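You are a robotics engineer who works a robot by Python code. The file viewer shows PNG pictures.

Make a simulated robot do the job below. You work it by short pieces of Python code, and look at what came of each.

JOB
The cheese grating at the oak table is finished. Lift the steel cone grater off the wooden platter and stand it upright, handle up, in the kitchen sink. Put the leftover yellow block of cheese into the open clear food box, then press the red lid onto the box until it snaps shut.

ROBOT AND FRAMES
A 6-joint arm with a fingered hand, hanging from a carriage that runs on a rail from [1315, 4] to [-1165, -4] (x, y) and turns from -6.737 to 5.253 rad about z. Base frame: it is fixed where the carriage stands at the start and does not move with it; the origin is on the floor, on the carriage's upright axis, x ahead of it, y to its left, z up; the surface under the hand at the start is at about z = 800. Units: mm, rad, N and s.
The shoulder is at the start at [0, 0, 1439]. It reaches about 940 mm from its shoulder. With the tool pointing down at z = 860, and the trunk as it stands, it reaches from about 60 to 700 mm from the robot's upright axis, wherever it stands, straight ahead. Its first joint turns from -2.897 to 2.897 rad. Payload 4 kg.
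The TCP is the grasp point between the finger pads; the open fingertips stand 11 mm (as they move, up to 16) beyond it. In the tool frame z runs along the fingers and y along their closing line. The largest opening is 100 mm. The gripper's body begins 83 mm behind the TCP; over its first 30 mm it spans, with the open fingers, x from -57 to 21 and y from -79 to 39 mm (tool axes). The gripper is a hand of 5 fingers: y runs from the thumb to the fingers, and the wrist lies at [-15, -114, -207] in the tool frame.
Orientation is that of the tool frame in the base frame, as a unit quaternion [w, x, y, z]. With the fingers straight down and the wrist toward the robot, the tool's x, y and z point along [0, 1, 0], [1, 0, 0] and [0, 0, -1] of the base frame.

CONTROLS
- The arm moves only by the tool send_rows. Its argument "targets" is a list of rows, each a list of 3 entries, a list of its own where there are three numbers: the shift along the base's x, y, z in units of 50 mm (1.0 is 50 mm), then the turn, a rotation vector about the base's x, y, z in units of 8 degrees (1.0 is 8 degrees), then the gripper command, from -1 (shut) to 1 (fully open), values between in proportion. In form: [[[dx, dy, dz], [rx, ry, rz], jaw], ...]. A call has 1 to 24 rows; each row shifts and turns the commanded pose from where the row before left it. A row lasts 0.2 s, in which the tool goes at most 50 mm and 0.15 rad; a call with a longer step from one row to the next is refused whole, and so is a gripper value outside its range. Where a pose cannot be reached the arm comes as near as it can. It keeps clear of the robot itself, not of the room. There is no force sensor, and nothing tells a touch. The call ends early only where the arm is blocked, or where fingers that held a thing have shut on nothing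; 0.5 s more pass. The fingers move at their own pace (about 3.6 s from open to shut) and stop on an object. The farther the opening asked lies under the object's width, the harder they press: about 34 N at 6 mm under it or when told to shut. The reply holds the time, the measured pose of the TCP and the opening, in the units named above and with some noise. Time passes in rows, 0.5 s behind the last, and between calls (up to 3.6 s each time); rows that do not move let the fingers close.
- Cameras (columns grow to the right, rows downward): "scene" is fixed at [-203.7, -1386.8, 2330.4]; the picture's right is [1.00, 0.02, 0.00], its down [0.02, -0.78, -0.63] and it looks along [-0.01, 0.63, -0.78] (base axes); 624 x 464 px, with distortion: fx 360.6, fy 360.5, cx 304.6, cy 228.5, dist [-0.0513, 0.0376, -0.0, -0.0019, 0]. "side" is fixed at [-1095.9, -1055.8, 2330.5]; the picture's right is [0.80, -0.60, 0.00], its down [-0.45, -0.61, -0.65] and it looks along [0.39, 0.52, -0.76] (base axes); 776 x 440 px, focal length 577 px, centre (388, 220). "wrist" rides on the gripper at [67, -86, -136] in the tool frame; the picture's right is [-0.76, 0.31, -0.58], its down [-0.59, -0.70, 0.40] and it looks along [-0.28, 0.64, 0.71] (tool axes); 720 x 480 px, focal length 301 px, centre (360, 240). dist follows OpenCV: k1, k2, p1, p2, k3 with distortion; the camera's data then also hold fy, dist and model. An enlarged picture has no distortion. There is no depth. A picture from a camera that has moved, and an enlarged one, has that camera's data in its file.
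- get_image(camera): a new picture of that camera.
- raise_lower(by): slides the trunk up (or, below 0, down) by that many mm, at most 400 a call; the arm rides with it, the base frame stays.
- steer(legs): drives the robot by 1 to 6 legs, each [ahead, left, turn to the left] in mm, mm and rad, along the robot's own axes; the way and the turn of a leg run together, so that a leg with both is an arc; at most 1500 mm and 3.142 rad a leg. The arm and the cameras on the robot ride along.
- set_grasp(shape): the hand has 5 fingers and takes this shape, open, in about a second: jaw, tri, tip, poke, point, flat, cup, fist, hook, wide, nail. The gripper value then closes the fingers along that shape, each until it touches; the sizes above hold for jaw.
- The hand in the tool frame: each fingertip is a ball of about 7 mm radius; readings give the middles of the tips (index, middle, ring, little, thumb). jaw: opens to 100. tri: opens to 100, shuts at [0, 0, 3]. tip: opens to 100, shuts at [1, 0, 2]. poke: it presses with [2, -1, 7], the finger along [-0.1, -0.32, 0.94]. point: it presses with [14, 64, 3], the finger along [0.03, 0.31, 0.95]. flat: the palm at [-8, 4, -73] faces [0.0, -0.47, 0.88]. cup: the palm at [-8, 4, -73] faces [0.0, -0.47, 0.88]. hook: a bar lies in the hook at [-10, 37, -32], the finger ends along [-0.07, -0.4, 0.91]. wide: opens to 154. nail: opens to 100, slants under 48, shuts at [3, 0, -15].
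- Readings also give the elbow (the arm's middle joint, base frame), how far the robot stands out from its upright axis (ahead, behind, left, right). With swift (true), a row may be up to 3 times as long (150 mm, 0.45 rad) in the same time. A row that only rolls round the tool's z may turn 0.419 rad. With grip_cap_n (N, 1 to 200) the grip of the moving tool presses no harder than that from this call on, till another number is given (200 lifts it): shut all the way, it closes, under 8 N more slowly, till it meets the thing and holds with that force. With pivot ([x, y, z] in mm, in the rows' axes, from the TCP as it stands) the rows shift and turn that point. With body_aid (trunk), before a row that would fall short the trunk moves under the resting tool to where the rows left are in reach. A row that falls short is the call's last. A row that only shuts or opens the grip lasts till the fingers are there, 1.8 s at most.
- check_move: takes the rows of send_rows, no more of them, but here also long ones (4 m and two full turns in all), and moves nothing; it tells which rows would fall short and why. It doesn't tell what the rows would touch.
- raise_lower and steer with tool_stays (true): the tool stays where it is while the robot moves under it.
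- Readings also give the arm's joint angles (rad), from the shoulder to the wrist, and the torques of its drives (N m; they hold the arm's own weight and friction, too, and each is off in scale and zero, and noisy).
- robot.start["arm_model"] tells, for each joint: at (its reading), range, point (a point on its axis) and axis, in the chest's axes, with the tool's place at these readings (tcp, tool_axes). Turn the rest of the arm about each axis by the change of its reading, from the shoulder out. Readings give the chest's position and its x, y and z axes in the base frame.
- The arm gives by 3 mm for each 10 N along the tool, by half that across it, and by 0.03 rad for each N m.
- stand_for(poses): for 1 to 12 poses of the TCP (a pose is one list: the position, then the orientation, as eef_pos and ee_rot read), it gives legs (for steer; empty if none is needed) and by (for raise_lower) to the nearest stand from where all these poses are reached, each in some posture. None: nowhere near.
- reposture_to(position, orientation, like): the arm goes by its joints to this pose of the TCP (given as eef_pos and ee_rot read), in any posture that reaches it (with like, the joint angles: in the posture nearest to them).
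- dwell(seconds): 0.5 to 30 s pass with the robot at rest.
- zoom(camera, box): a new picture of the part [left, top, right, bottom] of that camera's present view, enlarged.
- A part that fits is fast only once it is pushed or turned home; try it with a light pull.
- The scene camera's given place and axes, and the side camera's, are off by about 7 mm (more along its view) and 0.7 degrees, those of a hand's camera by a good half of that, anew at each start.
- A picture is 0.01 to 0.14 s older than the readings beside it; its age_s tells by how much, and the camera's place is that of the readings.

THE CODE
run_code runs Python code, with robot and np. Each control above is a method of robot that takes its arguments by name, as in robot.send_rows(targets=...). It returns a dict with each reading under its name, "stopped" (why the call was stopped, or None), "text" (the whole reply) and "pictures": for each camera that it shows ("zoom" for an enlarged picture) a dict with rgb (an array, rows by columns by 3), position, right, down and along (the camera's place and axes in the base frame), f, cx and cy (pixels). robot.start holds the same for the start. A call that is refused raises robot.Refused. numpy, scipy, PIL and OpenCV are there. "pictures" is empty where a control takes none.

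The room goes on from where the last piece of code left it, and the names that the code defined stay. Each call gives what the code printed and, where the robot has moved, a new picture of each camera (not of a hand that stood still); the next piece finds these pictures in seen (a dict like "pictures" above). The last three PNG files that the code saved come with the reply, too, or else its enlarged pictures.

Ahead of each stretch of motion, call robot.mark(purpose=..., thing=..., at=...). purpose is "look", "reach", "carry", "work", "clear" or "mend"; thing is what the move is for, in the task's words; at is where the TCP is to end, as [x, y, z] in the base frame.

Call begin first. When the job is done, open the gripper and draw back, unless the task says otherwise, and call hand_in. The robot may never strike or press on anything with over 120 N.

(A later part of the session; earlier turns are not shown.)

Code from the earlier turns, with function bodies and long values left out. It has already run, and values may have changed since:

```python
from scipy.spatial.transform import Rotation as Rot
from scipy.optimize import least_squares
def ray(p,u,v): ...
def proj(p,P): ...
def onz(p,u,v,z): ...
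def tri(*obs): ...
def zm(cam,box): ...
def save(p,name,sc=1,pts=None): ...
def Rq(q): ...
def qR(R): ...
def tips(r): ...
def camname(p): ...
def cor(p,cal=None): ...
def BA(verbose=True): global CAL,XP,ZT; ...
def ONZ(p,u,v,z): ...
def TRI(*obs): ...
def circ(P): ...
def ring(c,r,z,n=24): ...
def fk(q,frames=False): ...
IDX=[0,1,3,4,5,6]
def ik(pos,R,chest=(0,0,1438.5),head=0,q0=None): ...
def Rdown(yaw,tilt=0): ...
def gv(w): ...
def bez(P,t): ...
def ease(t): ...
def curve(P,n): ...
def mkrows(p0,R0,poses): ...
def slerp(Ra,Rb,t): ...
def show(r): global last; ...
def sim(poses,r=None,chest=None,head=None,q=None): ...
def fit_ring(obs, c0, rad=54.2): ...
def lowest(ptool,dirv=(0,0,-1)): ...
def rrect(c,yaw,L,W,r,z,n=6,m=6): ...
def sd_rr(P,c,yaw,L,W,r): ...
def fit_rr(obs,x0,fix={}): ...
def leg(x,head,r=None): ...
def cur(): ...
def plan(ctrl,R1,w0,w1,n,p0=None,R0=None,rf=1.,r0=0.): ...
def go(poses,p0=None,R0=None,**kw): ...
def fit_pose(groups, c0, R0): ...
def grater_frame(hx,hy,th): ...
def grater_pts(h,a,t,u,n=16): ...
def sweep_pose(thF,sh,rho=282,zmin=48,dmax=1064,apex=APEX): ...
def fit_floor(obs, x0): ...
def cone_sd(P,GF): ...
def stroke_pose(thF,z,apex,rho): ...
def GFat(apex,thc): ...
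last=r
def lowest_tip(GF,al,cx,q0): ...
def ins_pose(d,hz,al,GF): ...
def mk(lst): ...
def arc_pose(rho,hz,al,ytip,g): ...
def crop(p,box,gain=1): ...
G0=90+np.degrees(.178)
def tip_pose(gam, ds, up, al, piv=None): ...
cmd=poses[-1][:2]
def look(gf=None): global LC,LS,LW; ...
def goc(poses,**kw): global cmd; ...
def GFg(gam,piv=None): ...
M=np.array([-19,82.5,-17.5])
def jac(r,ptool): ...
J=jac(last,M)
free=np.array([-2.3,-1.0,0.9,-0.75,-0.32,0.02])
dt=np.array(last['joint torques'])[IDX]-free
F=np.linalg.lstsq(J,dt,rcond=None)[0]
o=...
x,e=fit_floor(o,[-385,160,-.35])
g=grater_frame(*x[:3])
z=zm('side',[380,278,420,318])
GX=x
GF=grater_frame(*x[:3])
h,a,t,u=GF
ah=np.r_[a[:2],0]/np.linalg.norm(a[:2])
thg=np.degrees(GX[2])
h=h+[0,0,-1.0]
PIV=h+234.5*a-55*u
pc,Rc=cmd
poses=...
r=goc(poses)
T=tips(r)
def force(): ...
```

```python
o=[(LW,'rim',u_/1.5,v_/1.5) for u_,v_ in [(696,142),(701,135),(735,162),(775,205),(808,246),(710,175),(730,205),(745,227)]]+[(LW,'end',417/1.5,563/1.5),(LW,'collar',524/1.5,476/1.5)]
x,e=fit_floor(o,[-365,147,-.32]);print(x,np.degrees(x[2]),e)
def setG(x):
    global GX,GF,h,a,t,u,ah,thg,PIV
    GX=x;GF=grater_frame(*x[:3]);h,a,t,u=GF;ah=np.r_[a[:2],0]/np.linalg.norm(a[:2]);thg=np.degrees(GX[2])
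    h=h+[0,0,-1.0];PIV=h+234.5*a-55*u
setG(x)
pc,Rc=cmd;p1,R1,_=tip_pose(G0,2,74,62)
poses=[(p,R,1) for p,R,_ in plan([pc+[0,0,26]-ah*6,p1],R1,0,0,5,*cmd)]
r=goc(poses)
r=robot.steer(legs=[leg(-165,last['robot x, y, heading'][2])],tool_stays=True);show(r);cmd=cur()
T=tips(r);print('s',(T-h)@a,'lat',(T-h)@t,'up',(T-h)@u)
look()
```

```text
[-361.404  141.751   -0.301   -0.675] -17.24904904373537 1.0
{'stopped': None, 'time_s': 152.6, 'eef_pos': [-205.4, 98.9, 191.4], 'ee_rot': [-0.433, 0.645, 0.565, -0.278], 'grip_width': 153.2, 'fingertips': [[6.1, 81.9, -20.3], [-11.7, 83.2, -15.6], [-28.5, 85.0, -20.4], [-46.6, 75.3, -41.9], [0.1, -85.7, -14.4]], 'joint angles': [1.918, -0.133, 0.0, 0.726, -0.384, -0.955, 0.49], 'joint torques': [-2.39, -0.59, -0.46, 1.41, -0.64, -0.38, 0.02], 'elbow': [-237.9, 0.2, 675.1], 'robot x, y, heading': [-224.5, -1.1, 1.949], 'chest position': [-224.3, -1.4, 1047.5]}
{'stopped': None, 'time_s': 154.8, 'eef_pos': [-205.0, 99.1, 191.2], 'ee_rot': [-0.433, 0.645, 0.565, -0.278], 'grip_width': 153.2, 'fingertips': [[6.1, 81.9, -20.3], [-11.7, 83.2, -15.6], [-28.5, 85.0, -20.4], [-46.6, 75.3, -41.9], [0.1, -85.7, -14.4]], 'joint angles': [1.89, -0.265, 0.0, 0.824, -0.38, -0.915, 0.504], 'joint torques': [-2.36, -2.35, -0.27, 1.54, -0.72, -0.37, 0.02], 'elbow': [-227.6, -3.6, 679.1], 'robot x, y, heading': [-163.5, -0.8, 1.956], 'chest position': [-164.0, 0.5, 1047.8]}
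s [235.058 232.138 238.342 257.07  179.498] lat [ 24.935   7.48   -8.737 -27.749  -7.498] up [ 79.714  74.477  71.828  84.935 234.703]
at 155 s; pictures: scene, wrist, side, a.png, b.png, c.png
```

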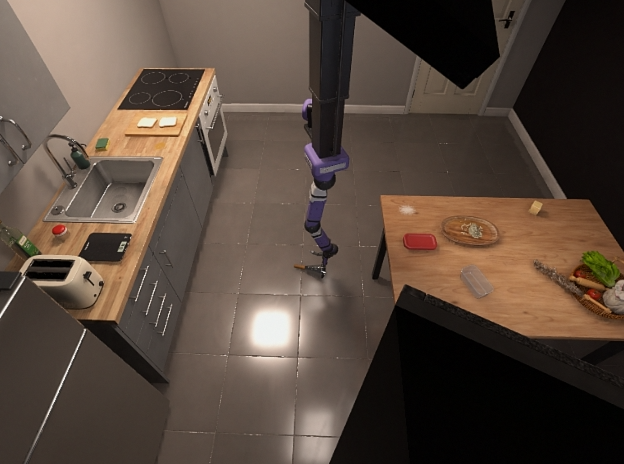

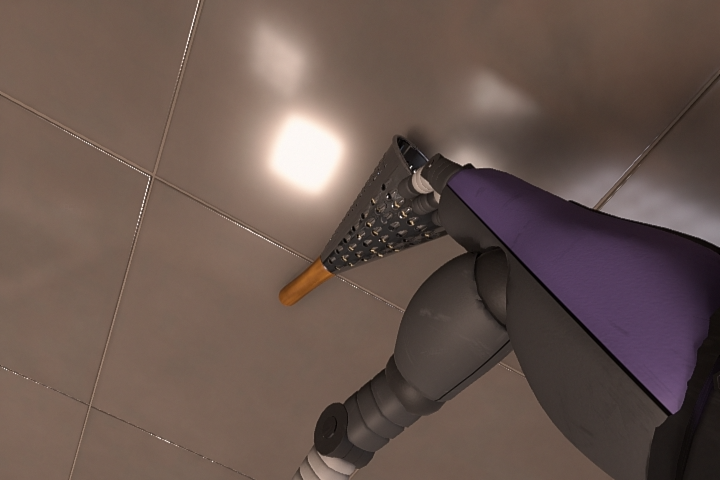

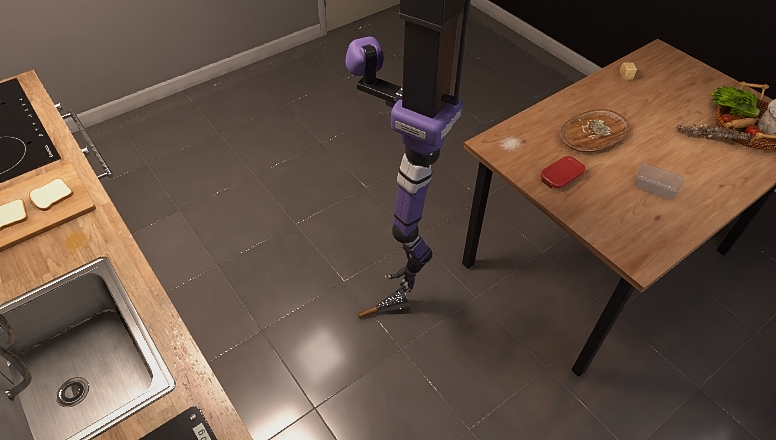

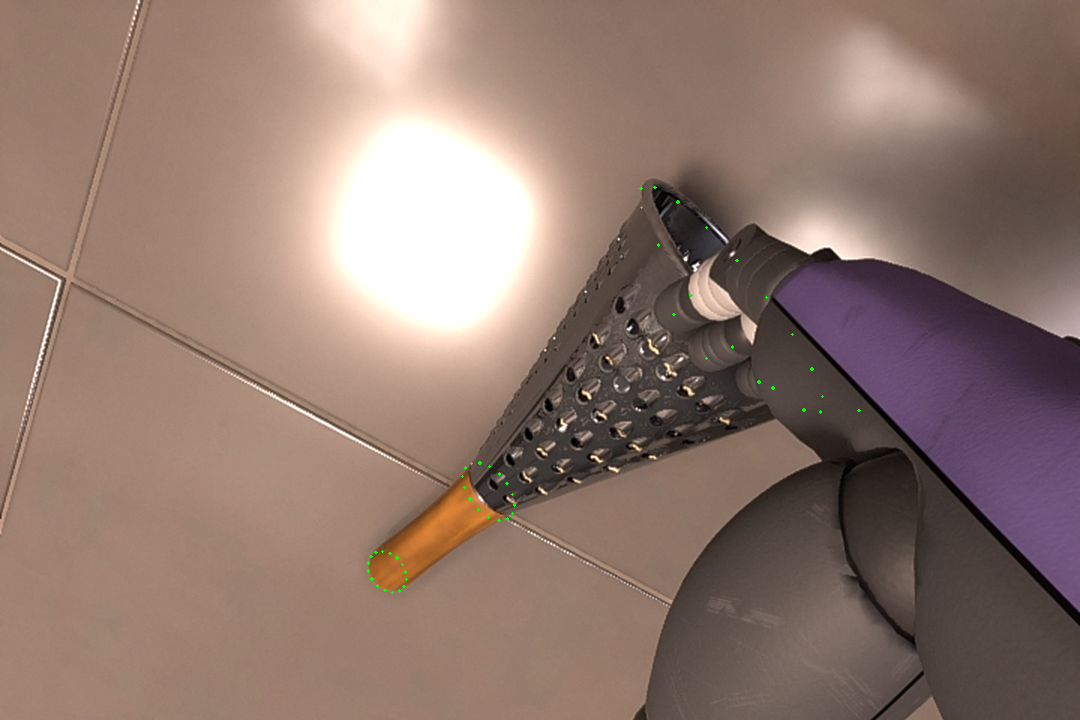

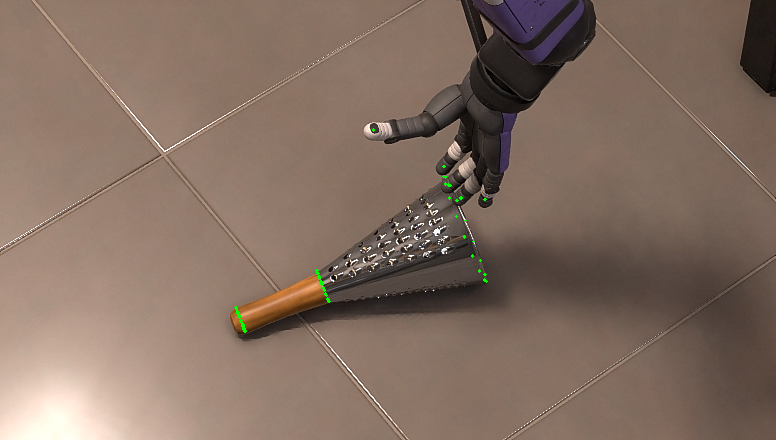

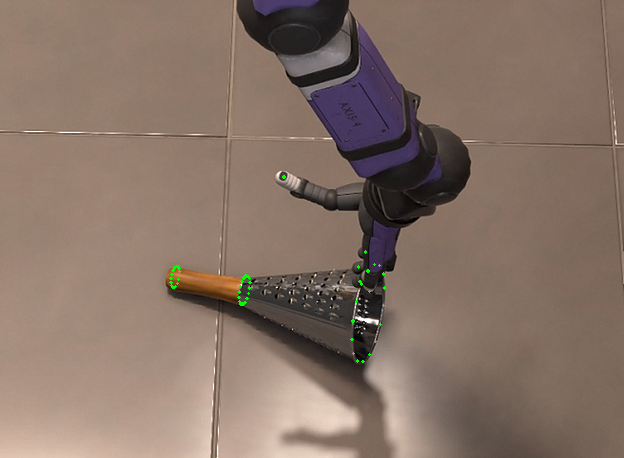

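```python
o=[(LW,'rim',u_/1.5,v_/1.5) for u_,v_ in [(645,190),(653,182),(685,198),(724,237),(655,218),(672,248),(688,272)]]+[(LW,'end',390/1.5,569/1.5),(LW,'collar',492/1.5,489/1.5)]
x,e=fit_floor(o,GX[:3]);print(x,np.degrees(x[2]),e);setG((x*2+GX)/3)
free=np.array(last['joint torques'])[IDX]
T=tips(last);print('s',(T-h)@a,'lat',(T-h)@t,'up',(T-h)@u)
pc,Rc=cmd;m=(T[1]+T[2])/2
poses=[(pc+(h+a*235.5+u*up)-m,Rc,1) for up in (69,65,62,60,58.5,58)]
r=goc(poses);print(cmd[0])
T=tips(r);print('s',(T-h)@a,'lat',(T-h)@t,'up',(T-h)@u)
force();look()
```

```text
[-358.316  141.111   -0.307    0.859] -17.592743017656694 0.8
s [232.9   230.048 236.316 255.118 177.468] lat [ 25.592   8.13   -8.061 -27.009  -7.169] up [ 80.102  74.853  72.193  85.286 235.069]
{'stopped': None, 'time_s': 156.5, 'eef_pos': [-199.1, 95.8, 177.3], 'ee_rot': [-0.429, 0.646, 0.566, -0.277], 'grip_width': 153.1, 'fingertips': [[6.1, 81.9, -20.3], [-10.5, 82.6, -15.1], [-27.1, 83.2, -19.6], [-46.6, 75.3, -41.9], [0.1, -85.7, -14.4]], 'joint angles': [1.874, -0.199, 0.0, 0.689, -0.347, -0.84, 0.476], 'joint torques': [-2.15, -1.52, -0.02, 0.73, -0.28, 0.18, 0.01], 'elbow': [-201.7, -4.7, 676.9], 'robot x, y, heading': [-163.4, -0.8, 1.956], 'chest position': [-164.0, 0.2, 1047.8]}
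[-200.213   97.557  176.333]
s [237.489 233.968 239.62  259.761 180.847] lat [ 24.181   7.782  -8.402 -28.371  -8.425] up [ 65.576  60.91   59.389  71.03  220.137]
force out 0.3 lat 1.4 down 12.4
at 156 s; pictures: scene, wrist, side, a.png, b.png, c.png
```

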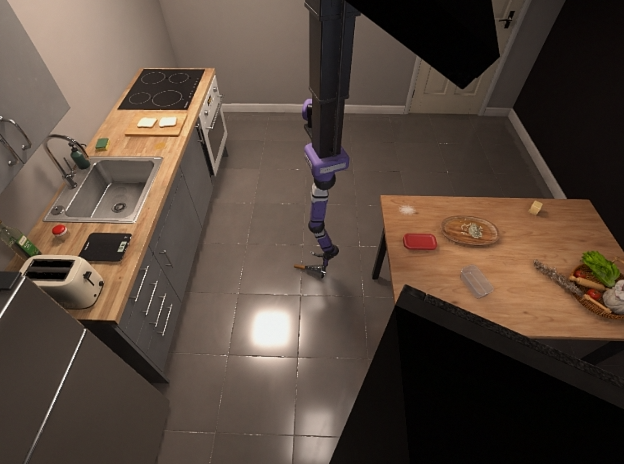

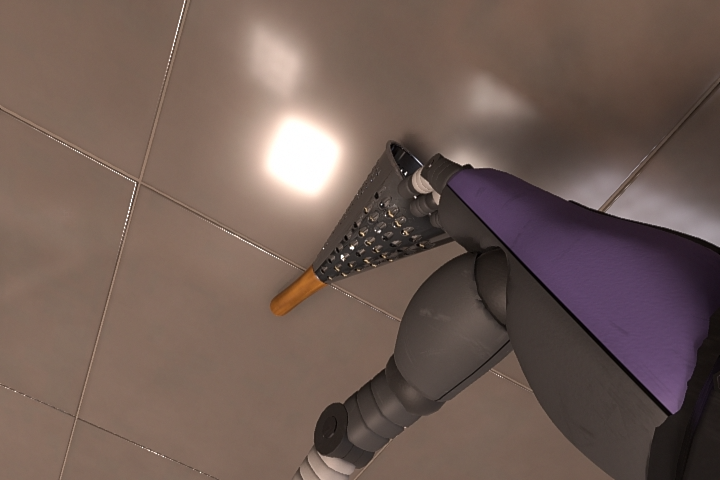

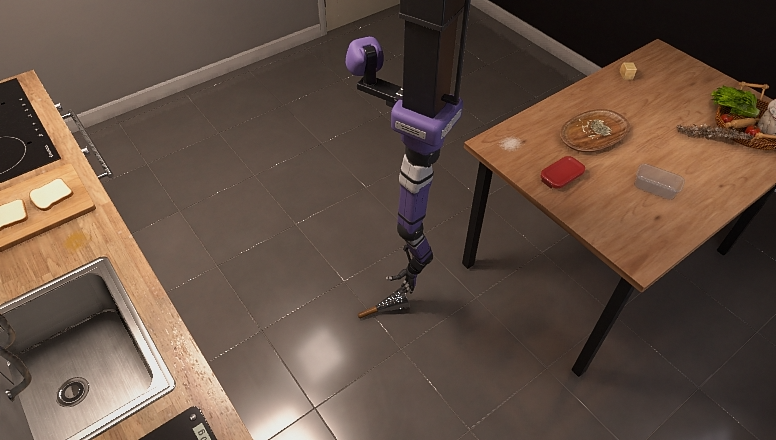

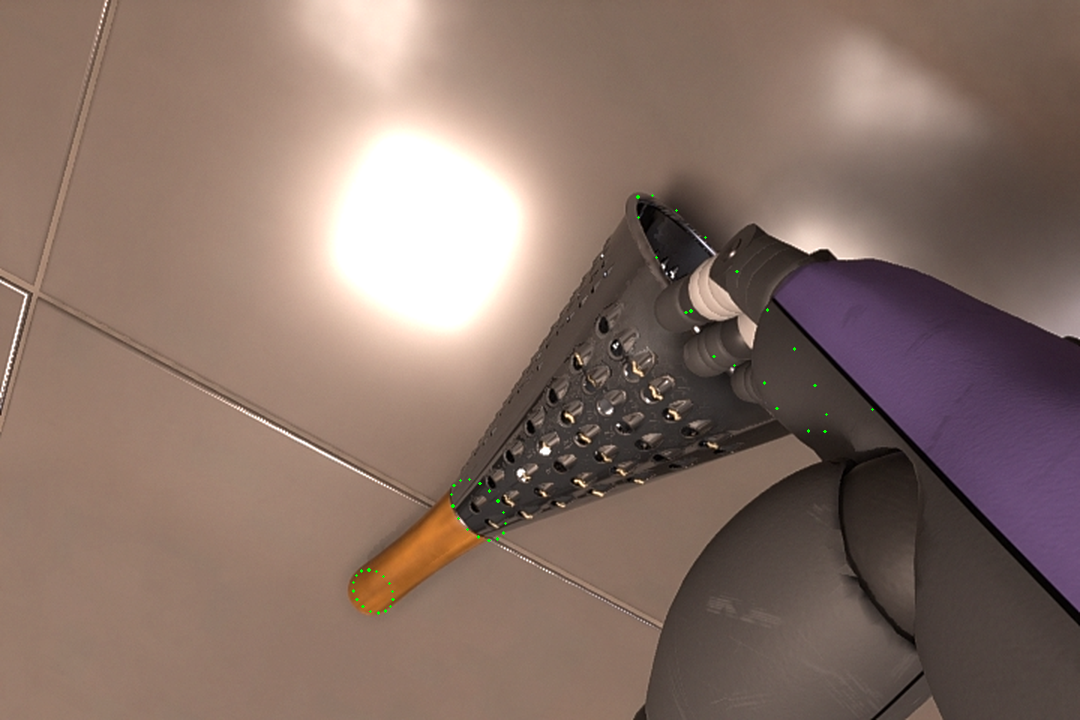

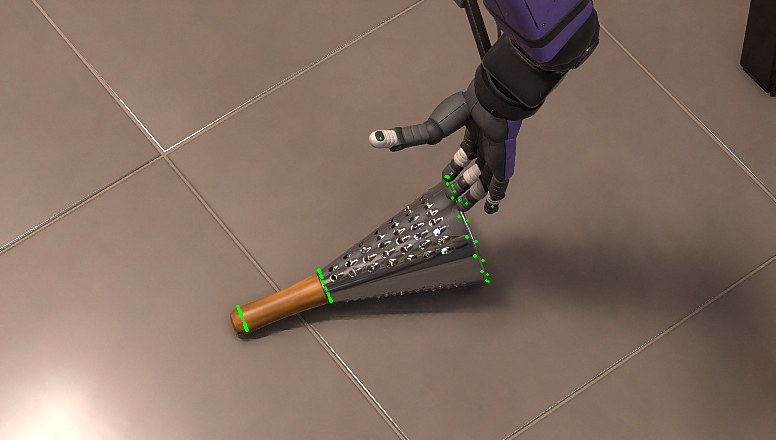

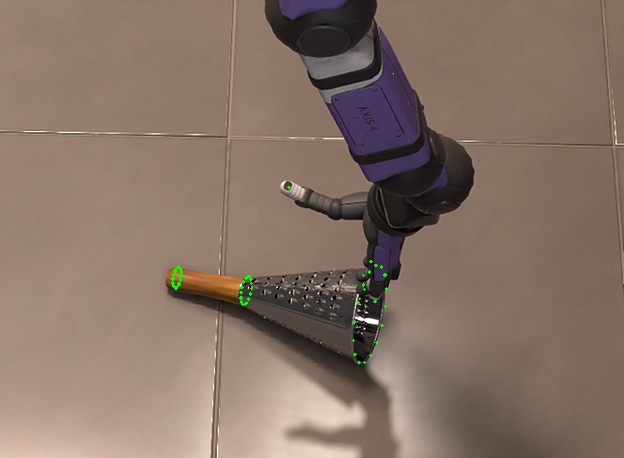

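```python
pc,Rc=cmd
poses=[(pc+ah*d+[0,0,dz],Rc,1) for d,dz in ((1,-0.8),(3,-1.4),(7,-1.6),(12,-1.3),(17,-0.8),(22,-0.3),(26,0.),(29,0.))]
r=goc(poses);print(cmd[0]);force()
look(GFg(G0-14))
```

```text
{'stopped': None, 'time_s': 158.6, 'eef_pos': [-174.1, 89.4, 177.5], 'ee_rot': [-0.431, 0.645, 0.567, -0.278], 'grip_width': 153.0, 'fingertips': [[6.1, 81.9, -20.3], [-10.5, 82.6, -15.1], [-26.4, 85.4, -20.0], [-46.6, 75.3, -41.9], [0.1, -85.7, -14.4]], 'joint angles': [1.957, -0.145, 0.0, 0.646, -0.318, -0.876, 0.382], 'joint torques': [-2.49, 0.54, -0.16, 2.03, 0.21, 0.59, 0.06], 'elbow': [-183.2, -0.7, 672.6], 'robot x, y, heading': [-163.4, -0.8, 1.956], 'chest position': [-164.5, 0.5, 1047.8]}
[-172.552   88.847  176.333]
force out 3.1 lat 0.0 down 9.6
at 159 s; pictures: scene, wrist, side, a.png, b.png, c.png
```

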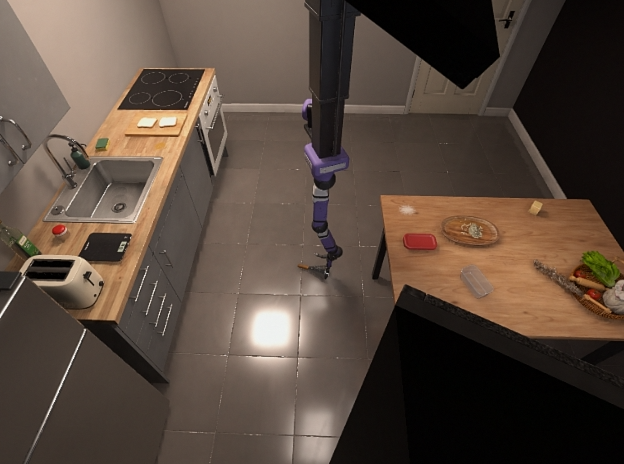

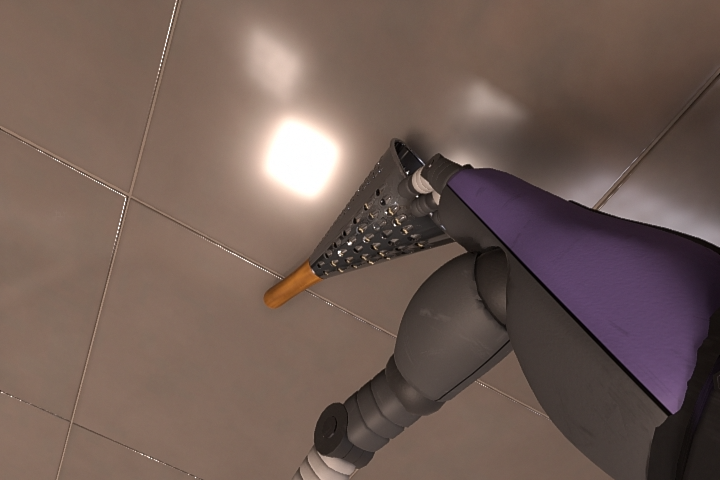

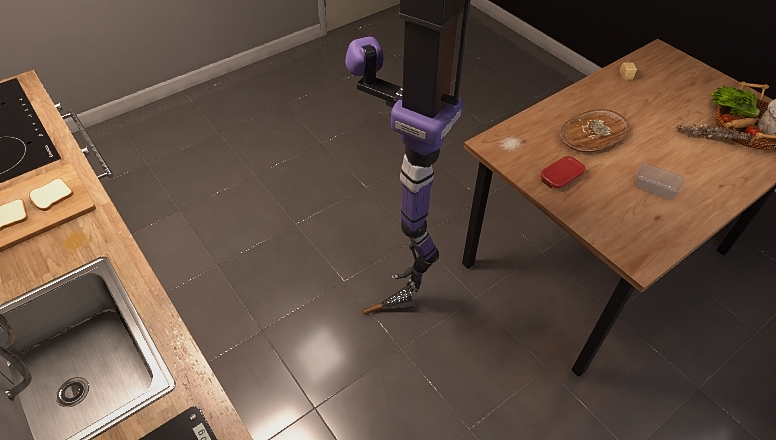

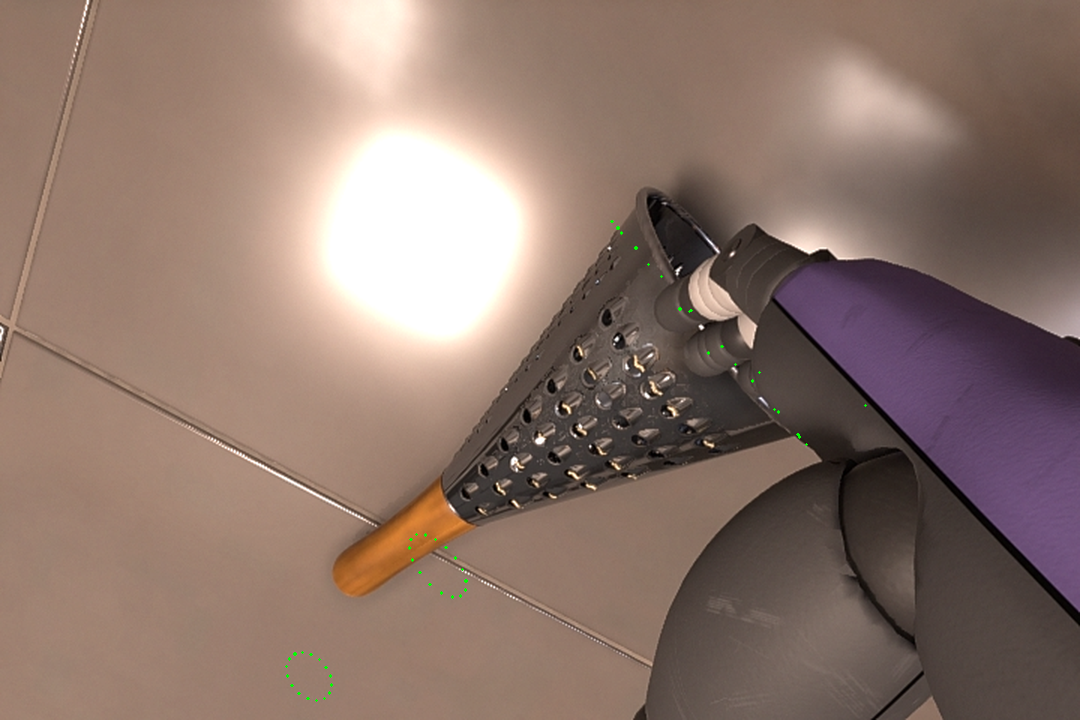

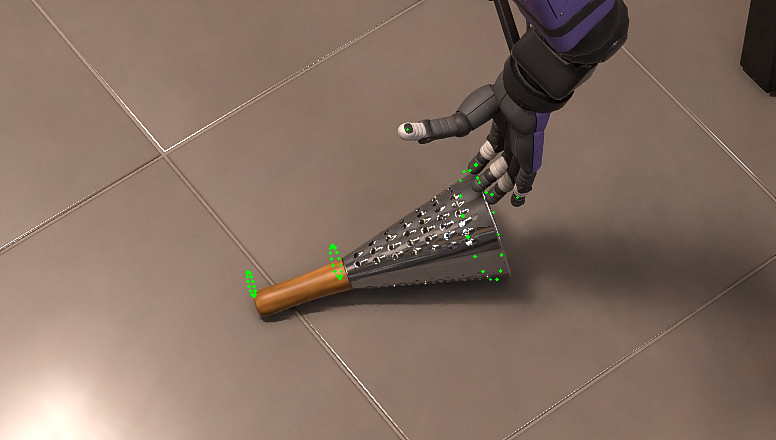

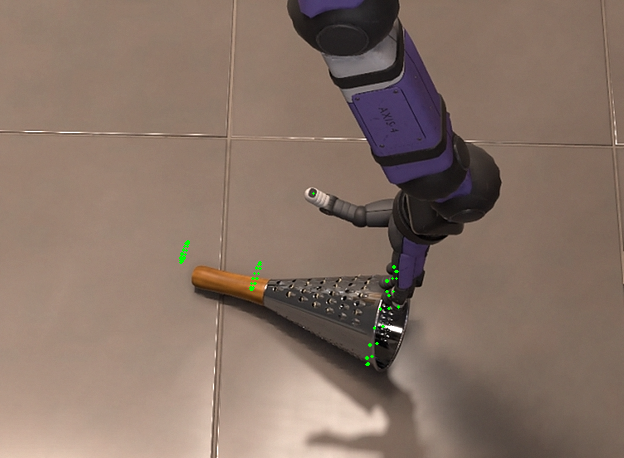

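```python
def frame_g(x):
    th,g=x[2],np.radians(x[3]);ahh=np.array([np.cos(th),np.sin(th),0]);tt=np.array([-np.sin(th),np.cos(th),0])
    uu=ahh*np.cos(g)+np.array([0,0,np.sin(g)]);aa=ahh*np.sin(g)-np.array([0,0,np.cos(g)])
    return np.r_[x[:2],x[4]+1.8]+53.7*uu-234.5*aa,aa,tt,uu
def fit_tilt(obs,x0,zf=0,wz=1):
    def f(x):
        h,a,t,u=frame_g(x);out=[(x[4]-zf)*wz]
        for p,k,uu,vv in obs:
            o,d=ray(cor(p),uu,vv);w=1 if camname(p)=='wrist' else .4
            if k=='rim':
                an=np.linspace(0,2*np.pi,1440);P=h+a*234.5+54*(np.outer(np.cos(an),t)+np.outer(np.sin(an),u))-o
                out.append(w*np.linalg.norm(np.cross(P,d),axis=1).min())
            else: out+=list(w*np.cross(h+a*{'end':4,'collar':89}[k]-o,d))
        return np.array(out)
    s=least_squares(f,x0,x_scale=[1,1,.005,.3,1]);return s.x,np.abs(s.fun).max().round(1)
o=[(LW,'rim',u_/1.5,v_/1.5) for u_,v_ in [(640,200),(648,190),(680,208),(714,247),(648,228),(660,256),(673,280),(765,402)]]+[(LW,'end',357/1.5,573/1.5),(LW,'collar',464/1.5,500/1.5),(LS,'end',260,304),(LS,'collar',346,274),(LC,'end',197,276),(LC,'collar',266,292)]
X,e=fit_tilt(o,[PIV[0]+25,PIV[1]-8,-.33,98,0]);print(X,np.degrees(X[2]),e)
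g=frame_g(X);T=tips(last);print('s',(T-g[0])@g[1],'lat',(T-g[0])@g[2],'up',(T-g[0])@g[3])
ah=np.array([np.cos(X[2]),np.sin(X[2]),0]);t=g[2]
pc,Rc=cmd
poses=[(pc+ah*d+[0,0,dz],Rc,1) for d,dz in ((1,-1.5),(3,-3),(7,-3.6),(11,-3.6),(15,-3.4),(19,-3.2),(22,-3))]
r=goc(poses);print(cmd[0]);force()
look(frame_g(X-[0,0,0,12,0]))
```

```text
[-106.014   60.777   -0.355  100.347   -0.798] -20.358173116334836 1.7
s [236.053 233.345 240.745 261.026 182.222] lat [ 25.606   9.1    -5.636 -25.789 -11.532] up [ 63.53   58.704  55.134  68.257 218.073]
{'stopped': None, 'time_s': 160.5, 'eef_pos': [-149.6, 82.2, 176.6], 'ee_rot': [-0.42, 0.651, 0.571, -0.27], 'grip_width': 153.8, 'fingertips': [[6.1, 81.9, -20.3], [-12.1, 79.0, -15.8], [-28.9, 85.2, -20.7], [-46.6, 75.3, -41.9], [0.1, -85.7, -14.4]], 'joint angles': [1.984, -0.11, 0.0, 0.634, -0.288, -0.876, 0.335], 'joint torques': [-2.24, -1.54, -0.19, -0.96, 1.13, 1.56, 0.13], 'elbow': [-167.0, 2.0, 674.1], 'robot x, y, heading': [-163.3, -0.8, 1.956], 'chest position': [-163.7, 0.3, 1048.0]}
[-151.926   81.193  173.333]
force out 2.3 lat 1.1 down 35.8
at 161 s; pictures: scene, wrist, side, a.png, b.png, c.png
```

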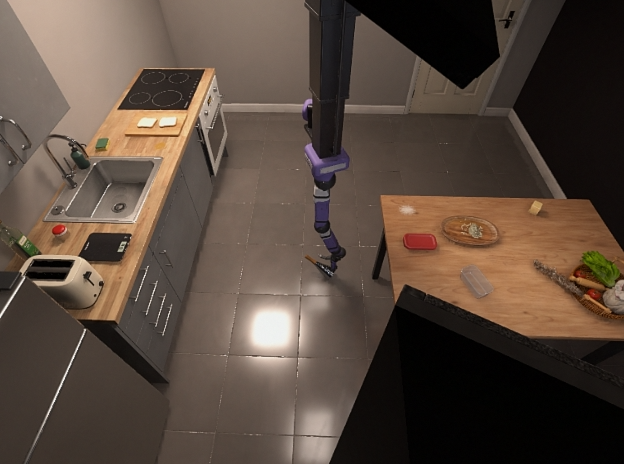

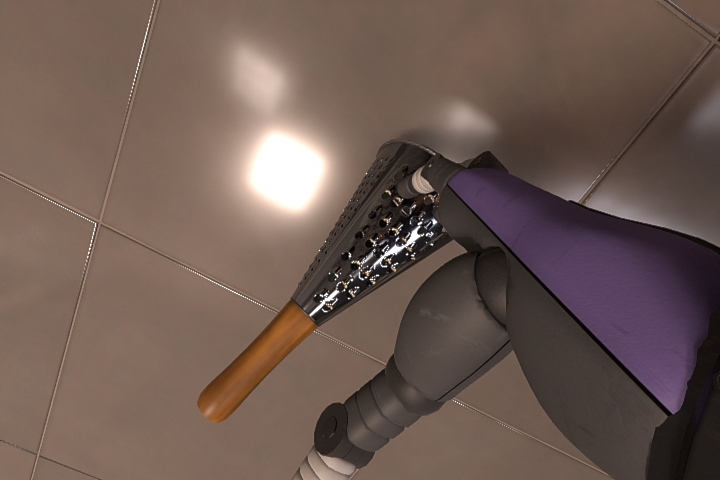

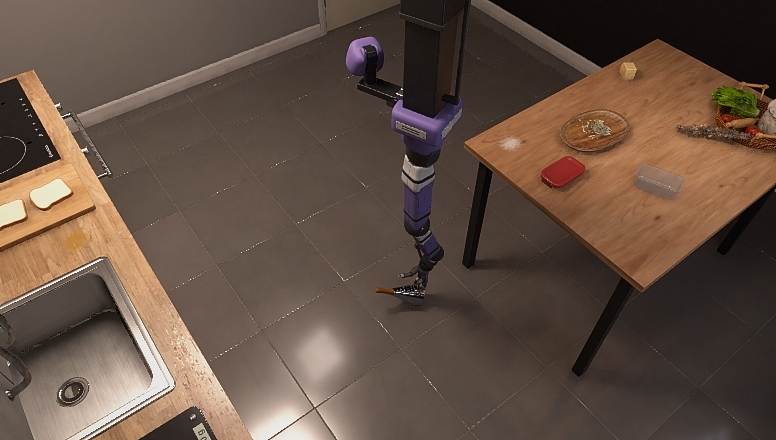

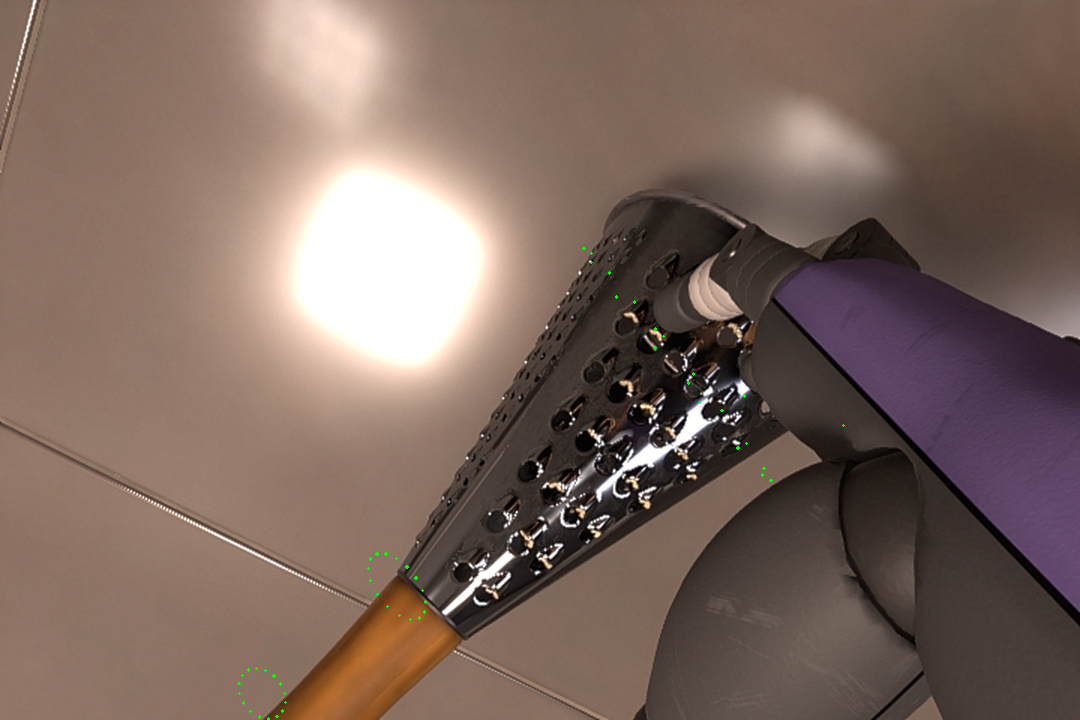

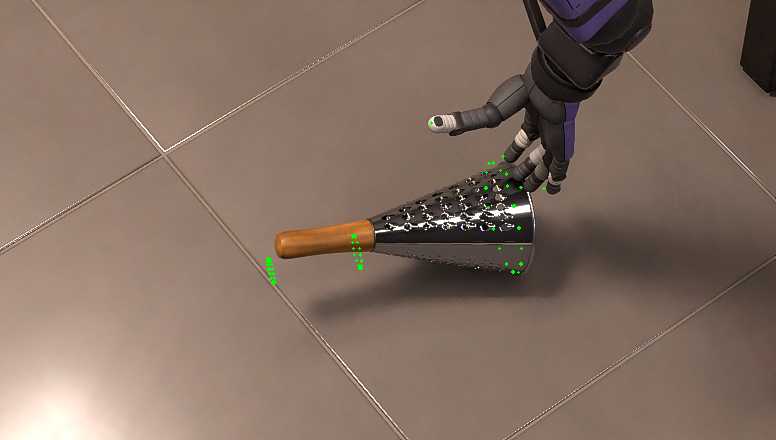

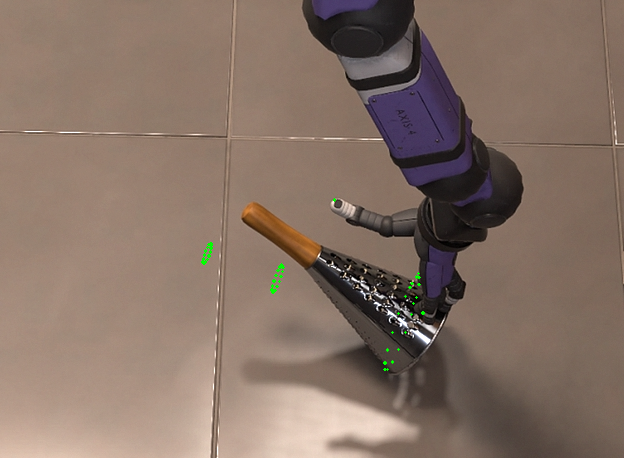

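```python
Wn=robot.get_image(camera='wrist')['pictures']['wrist']
o=[(LW,'rim',u_/1.5,v_/1.5) for u_,v_ in [(607,228),(622,204),(655,192),(700,202),(740,223)]]+[(Wn,'end',211,408),(LW,'collar',431/1.5,605/1.5),(LS,'end',280,245),(LS,'collar',372,235),(LC,'end',249,212),(LC,'collar',313,257),(LS,'rim',534,235),(LS,'rim',528,272),(LC,'rim',395,374),(LC,'rim',430,345)]
X,e=fit_tilt(o,[-100,58,-.35,75,0]);print(X,np.degrees(X[2]),e)
g=frame_g(X);T=tips(last);print('s',(T-g[0])@g[1],'lat',(T-g[0])@g[2],'up',(T-g[0])@g[3]);print(T)
pts=np.r_[grater_pts(*g),T]
z=zm('scene',[315,250,348,280]);save(cor(crop(z,(0,0,624,458),1.8)),'a.png',1.5,pts)
z=zm('side',[395,265,440,305]);save(cor(crop(z,(0,0,776,440),2)),'b.png',1.5,pts)
z=zm('wrist',[360,120,520,260]);save(cor(crop(z,(0,0,720,480),2)),'c.png',1.5,pts)
```

```text
[-105.279   64.394   -0.329   65.784    0.986] -18.866228267750813 14.5
s [195.691 193.766 204.329 211.731  59.895] lat [ 23.535   4.931 -10.319 -28.532 -11.558] up [ 54.575  51.401  50.663  72.44  146.708]
[[ -89.135   83.748  117.452]
 [ -98.044   67.132  115.347]
 [ -94.146   49.684  110.341]
 [ -85.194   27.379  127.166]
 [-181.915   78.367  257.179]]
at 161 s; pictures: a.png, b.png, c.png
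```

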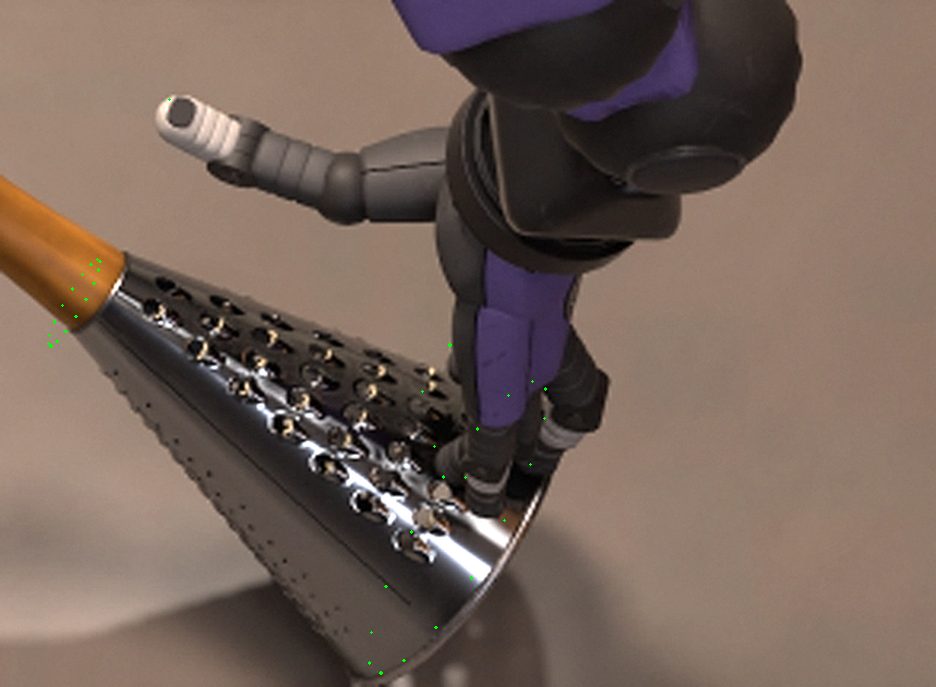

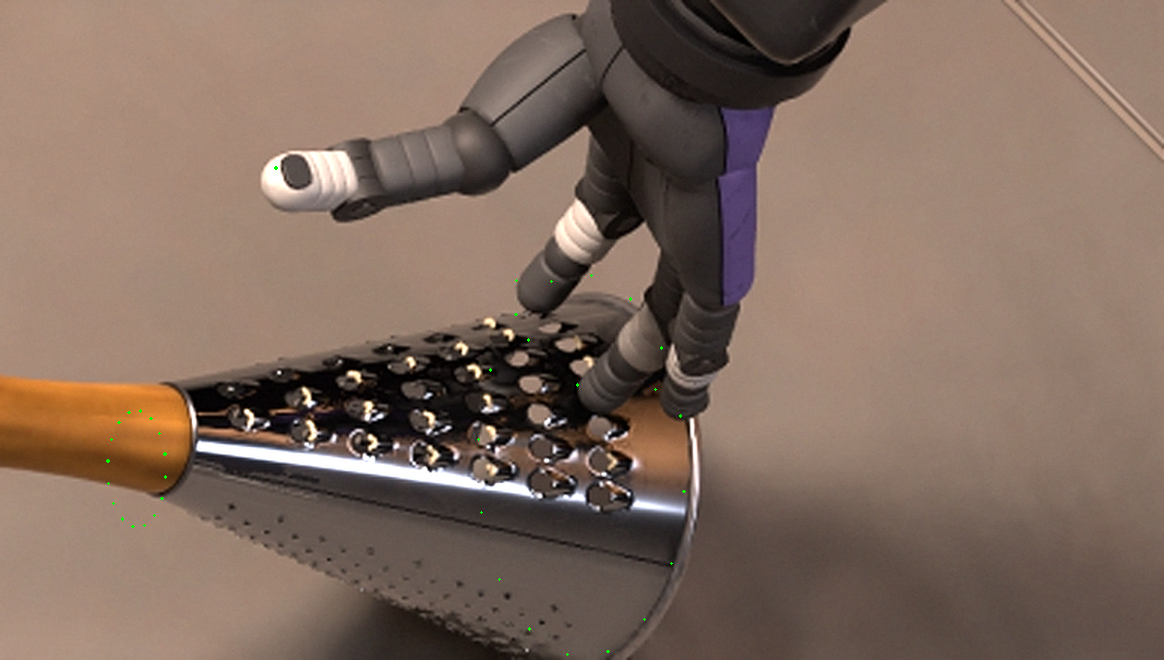

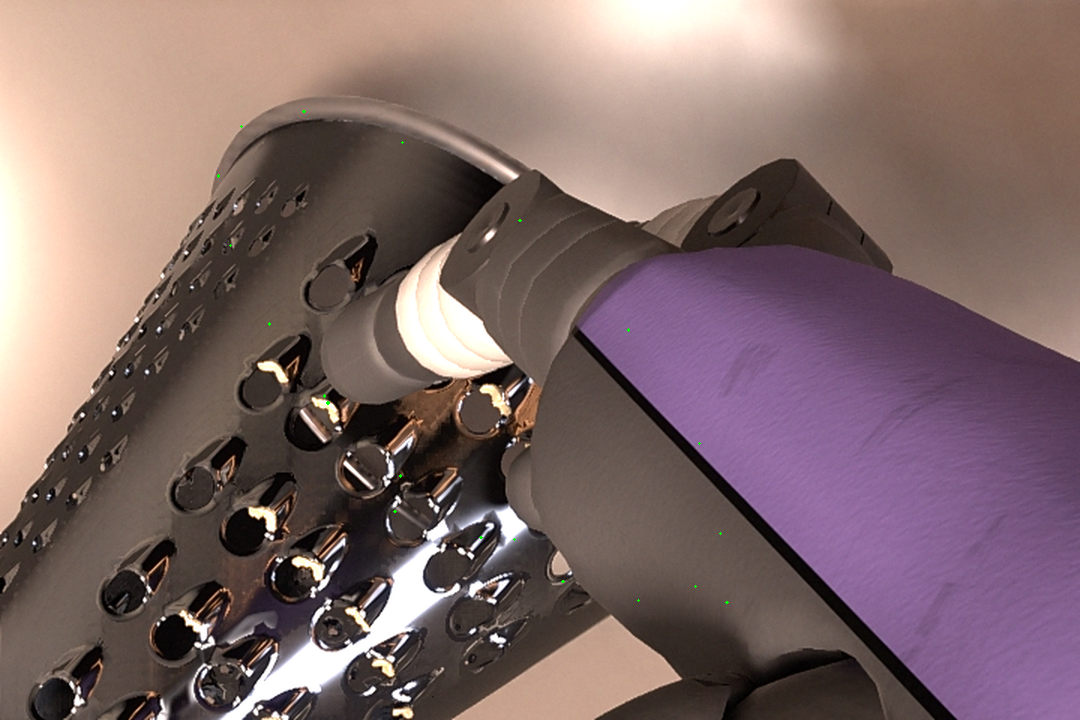

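```python
r=robot.dwell(seconds=.5);show(r);force()
def look2(gf=None):
    global LW,LS,LC
    LS=zm('side',[350,240,470,330]);LC=zm('scene',[280,220,370,287]);LW=robot.get_image(camera='wrist')['pictures']['wrist']
    pts=np.r_[grater_pts(*gf),tips(last)] if gf is not None else tips(last)
    save(cor(crop(LW,(0,0,720,480),1.4)),'a.png',2,pts);save(cor(crop(LS,(0,0,776,440),1.6)),'b.png',1,pts);save(cor(crop(LC,(0,0,624,458),1.6)),'c.png',1,pts)
look2()
```

```text
{'stopped': None, 'time_s': 161.6, 'eef_pos': [-148.7, 81.5, 172.4], 'ee_rot': [-0.421, 0.652, 0.569, -0.272], 'grip_width': 153.8, 'fingertips': [[6.1, 81.9, -20.3], [-11.2, 98.2, -27.8], [-26.8, 83.9, -18.0], [-46.6, 75.3, -41.9], [0.1, -85.7, -14.4]], 'joint angles': [1.984, -0.091, 0.0, 0.588, -0.279, -0.853, 0.328], 'joint torques': [-1.81, -1.69, -0.25, 0.03, -0.67, -0.8, -0.01], 'elbow': [-160.9, -2.5, 673.9], 'robot x, y, heading': [-163.4, -0.8, 1.956], 'chest position': [-163.7, 0.3, 1047.5]}
force out 0.0 lat -0.8 down 0.2
at 163 s; pictures: scene, wrist, side, a.png, b.png, c.png
```

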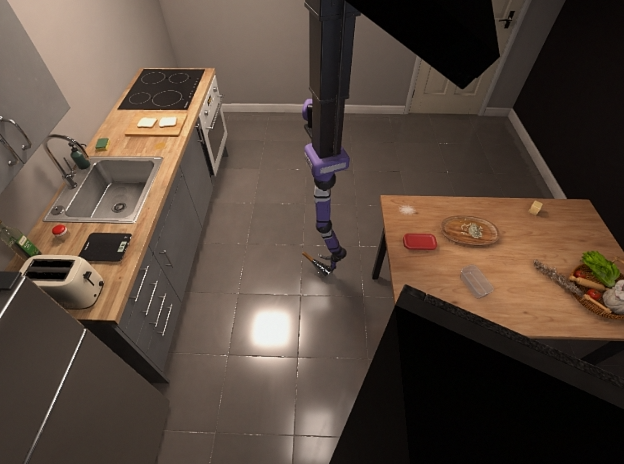

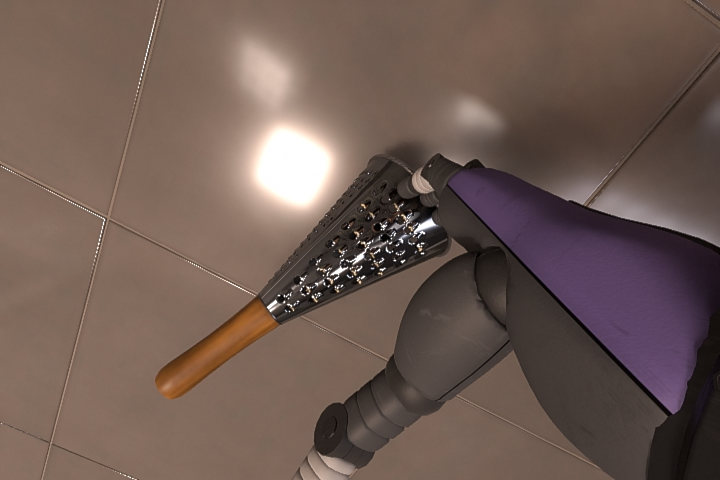

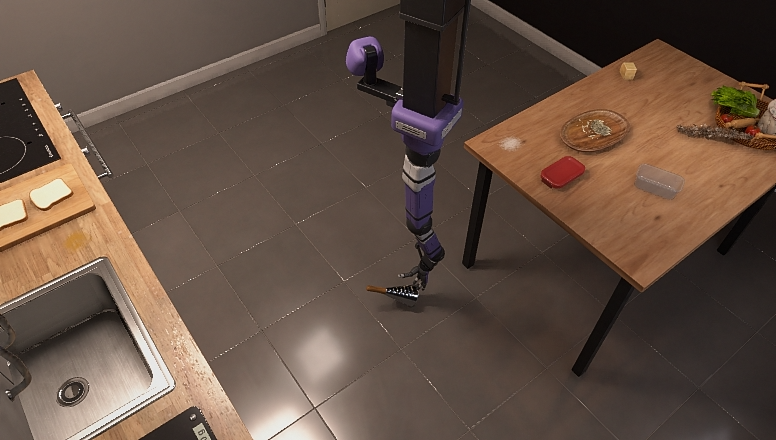

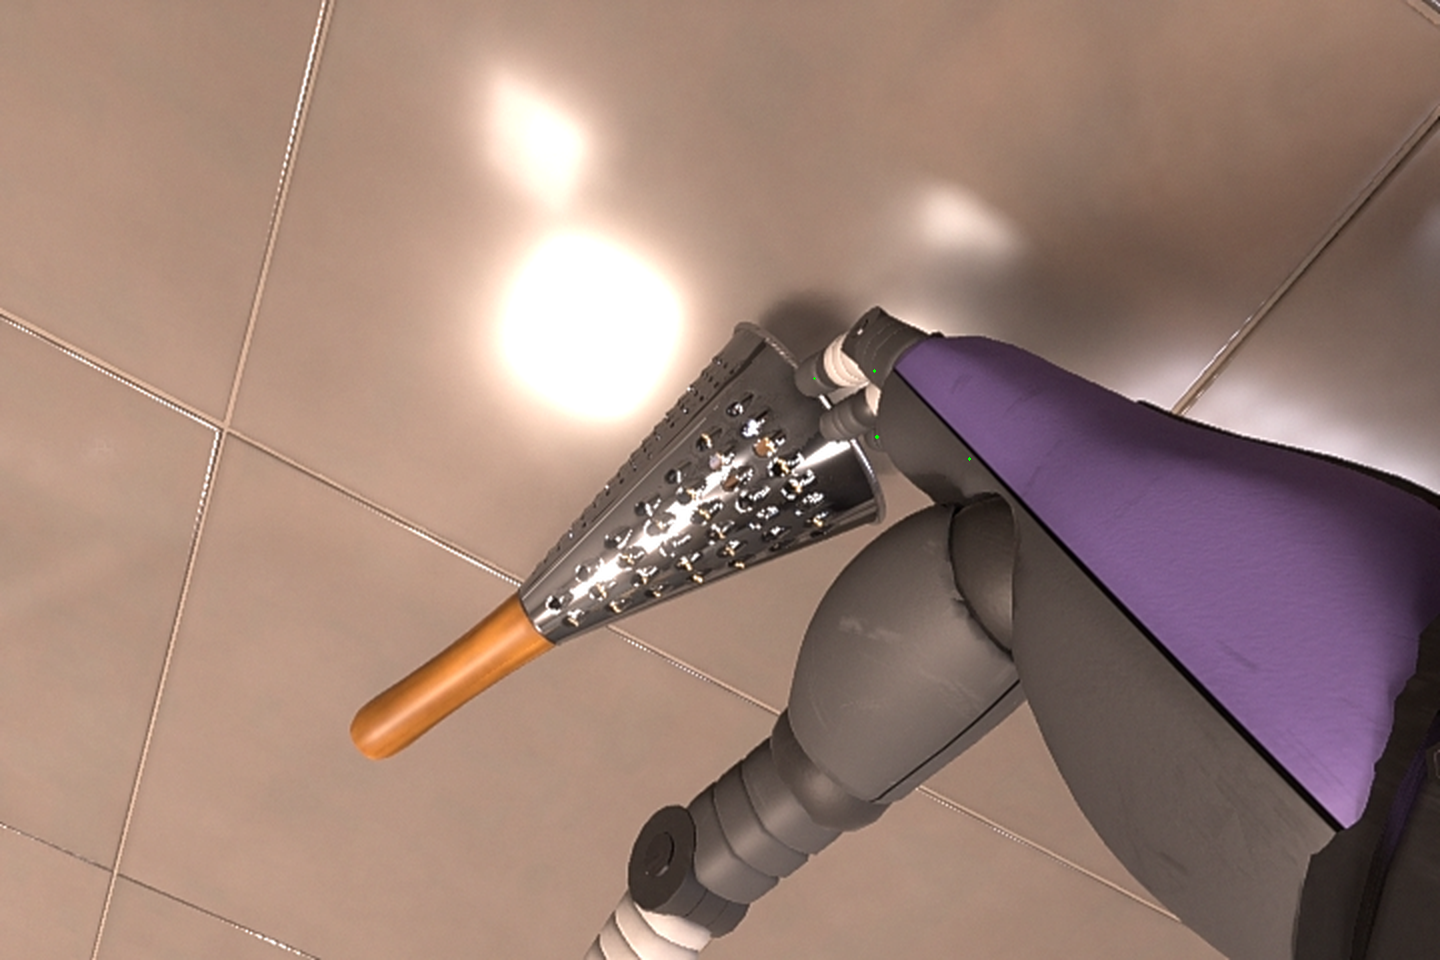

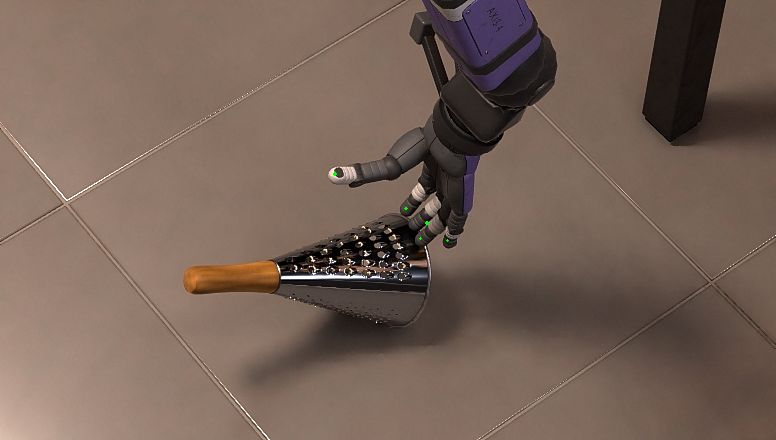

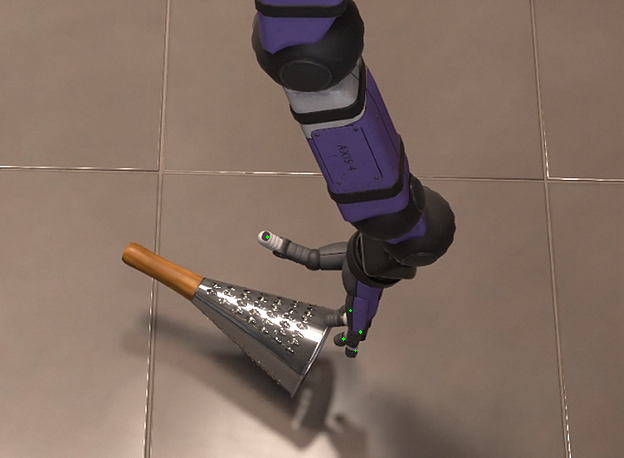

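```python
r=robot.dwell(seconds=.5);show(r);force()
look2()
```

```text
{'stopped': None, 'time_s': 164.7, 'eef_pos': [-145.7, 80.5, 171.7], 'ee_rot': [-0.423, 0.65, 0.569, -0.272], 'grip_width': 153.8, 'fingertips': [[6.1, 81.9, -20.3], [-10.8, 84.0, -17.4], [-26.3, 84.9, -19.7], [-46.6, 75.3, -41.9], [0.1, -85.7, -14.4]], 'joint angles': [1.991, -0.084, 0.0, 0.581, -0.283, -0.862, 0.325], 'joint torques': [-3.06, -3.8, -0.37, -1.47, -0.34, -0.51, 0.03], 'elbow': [-157.6, -3.2, 674.1], 'robot x, y, heading': [-163.3, -0.8, 1.956], 'chest position': [-163.4, -1.1, 1047.5]}
force out -1.9 lat 0.5 down 12.1
at 166 s; pictures: scene, wrist, side, a.png, b.png, c.png
```

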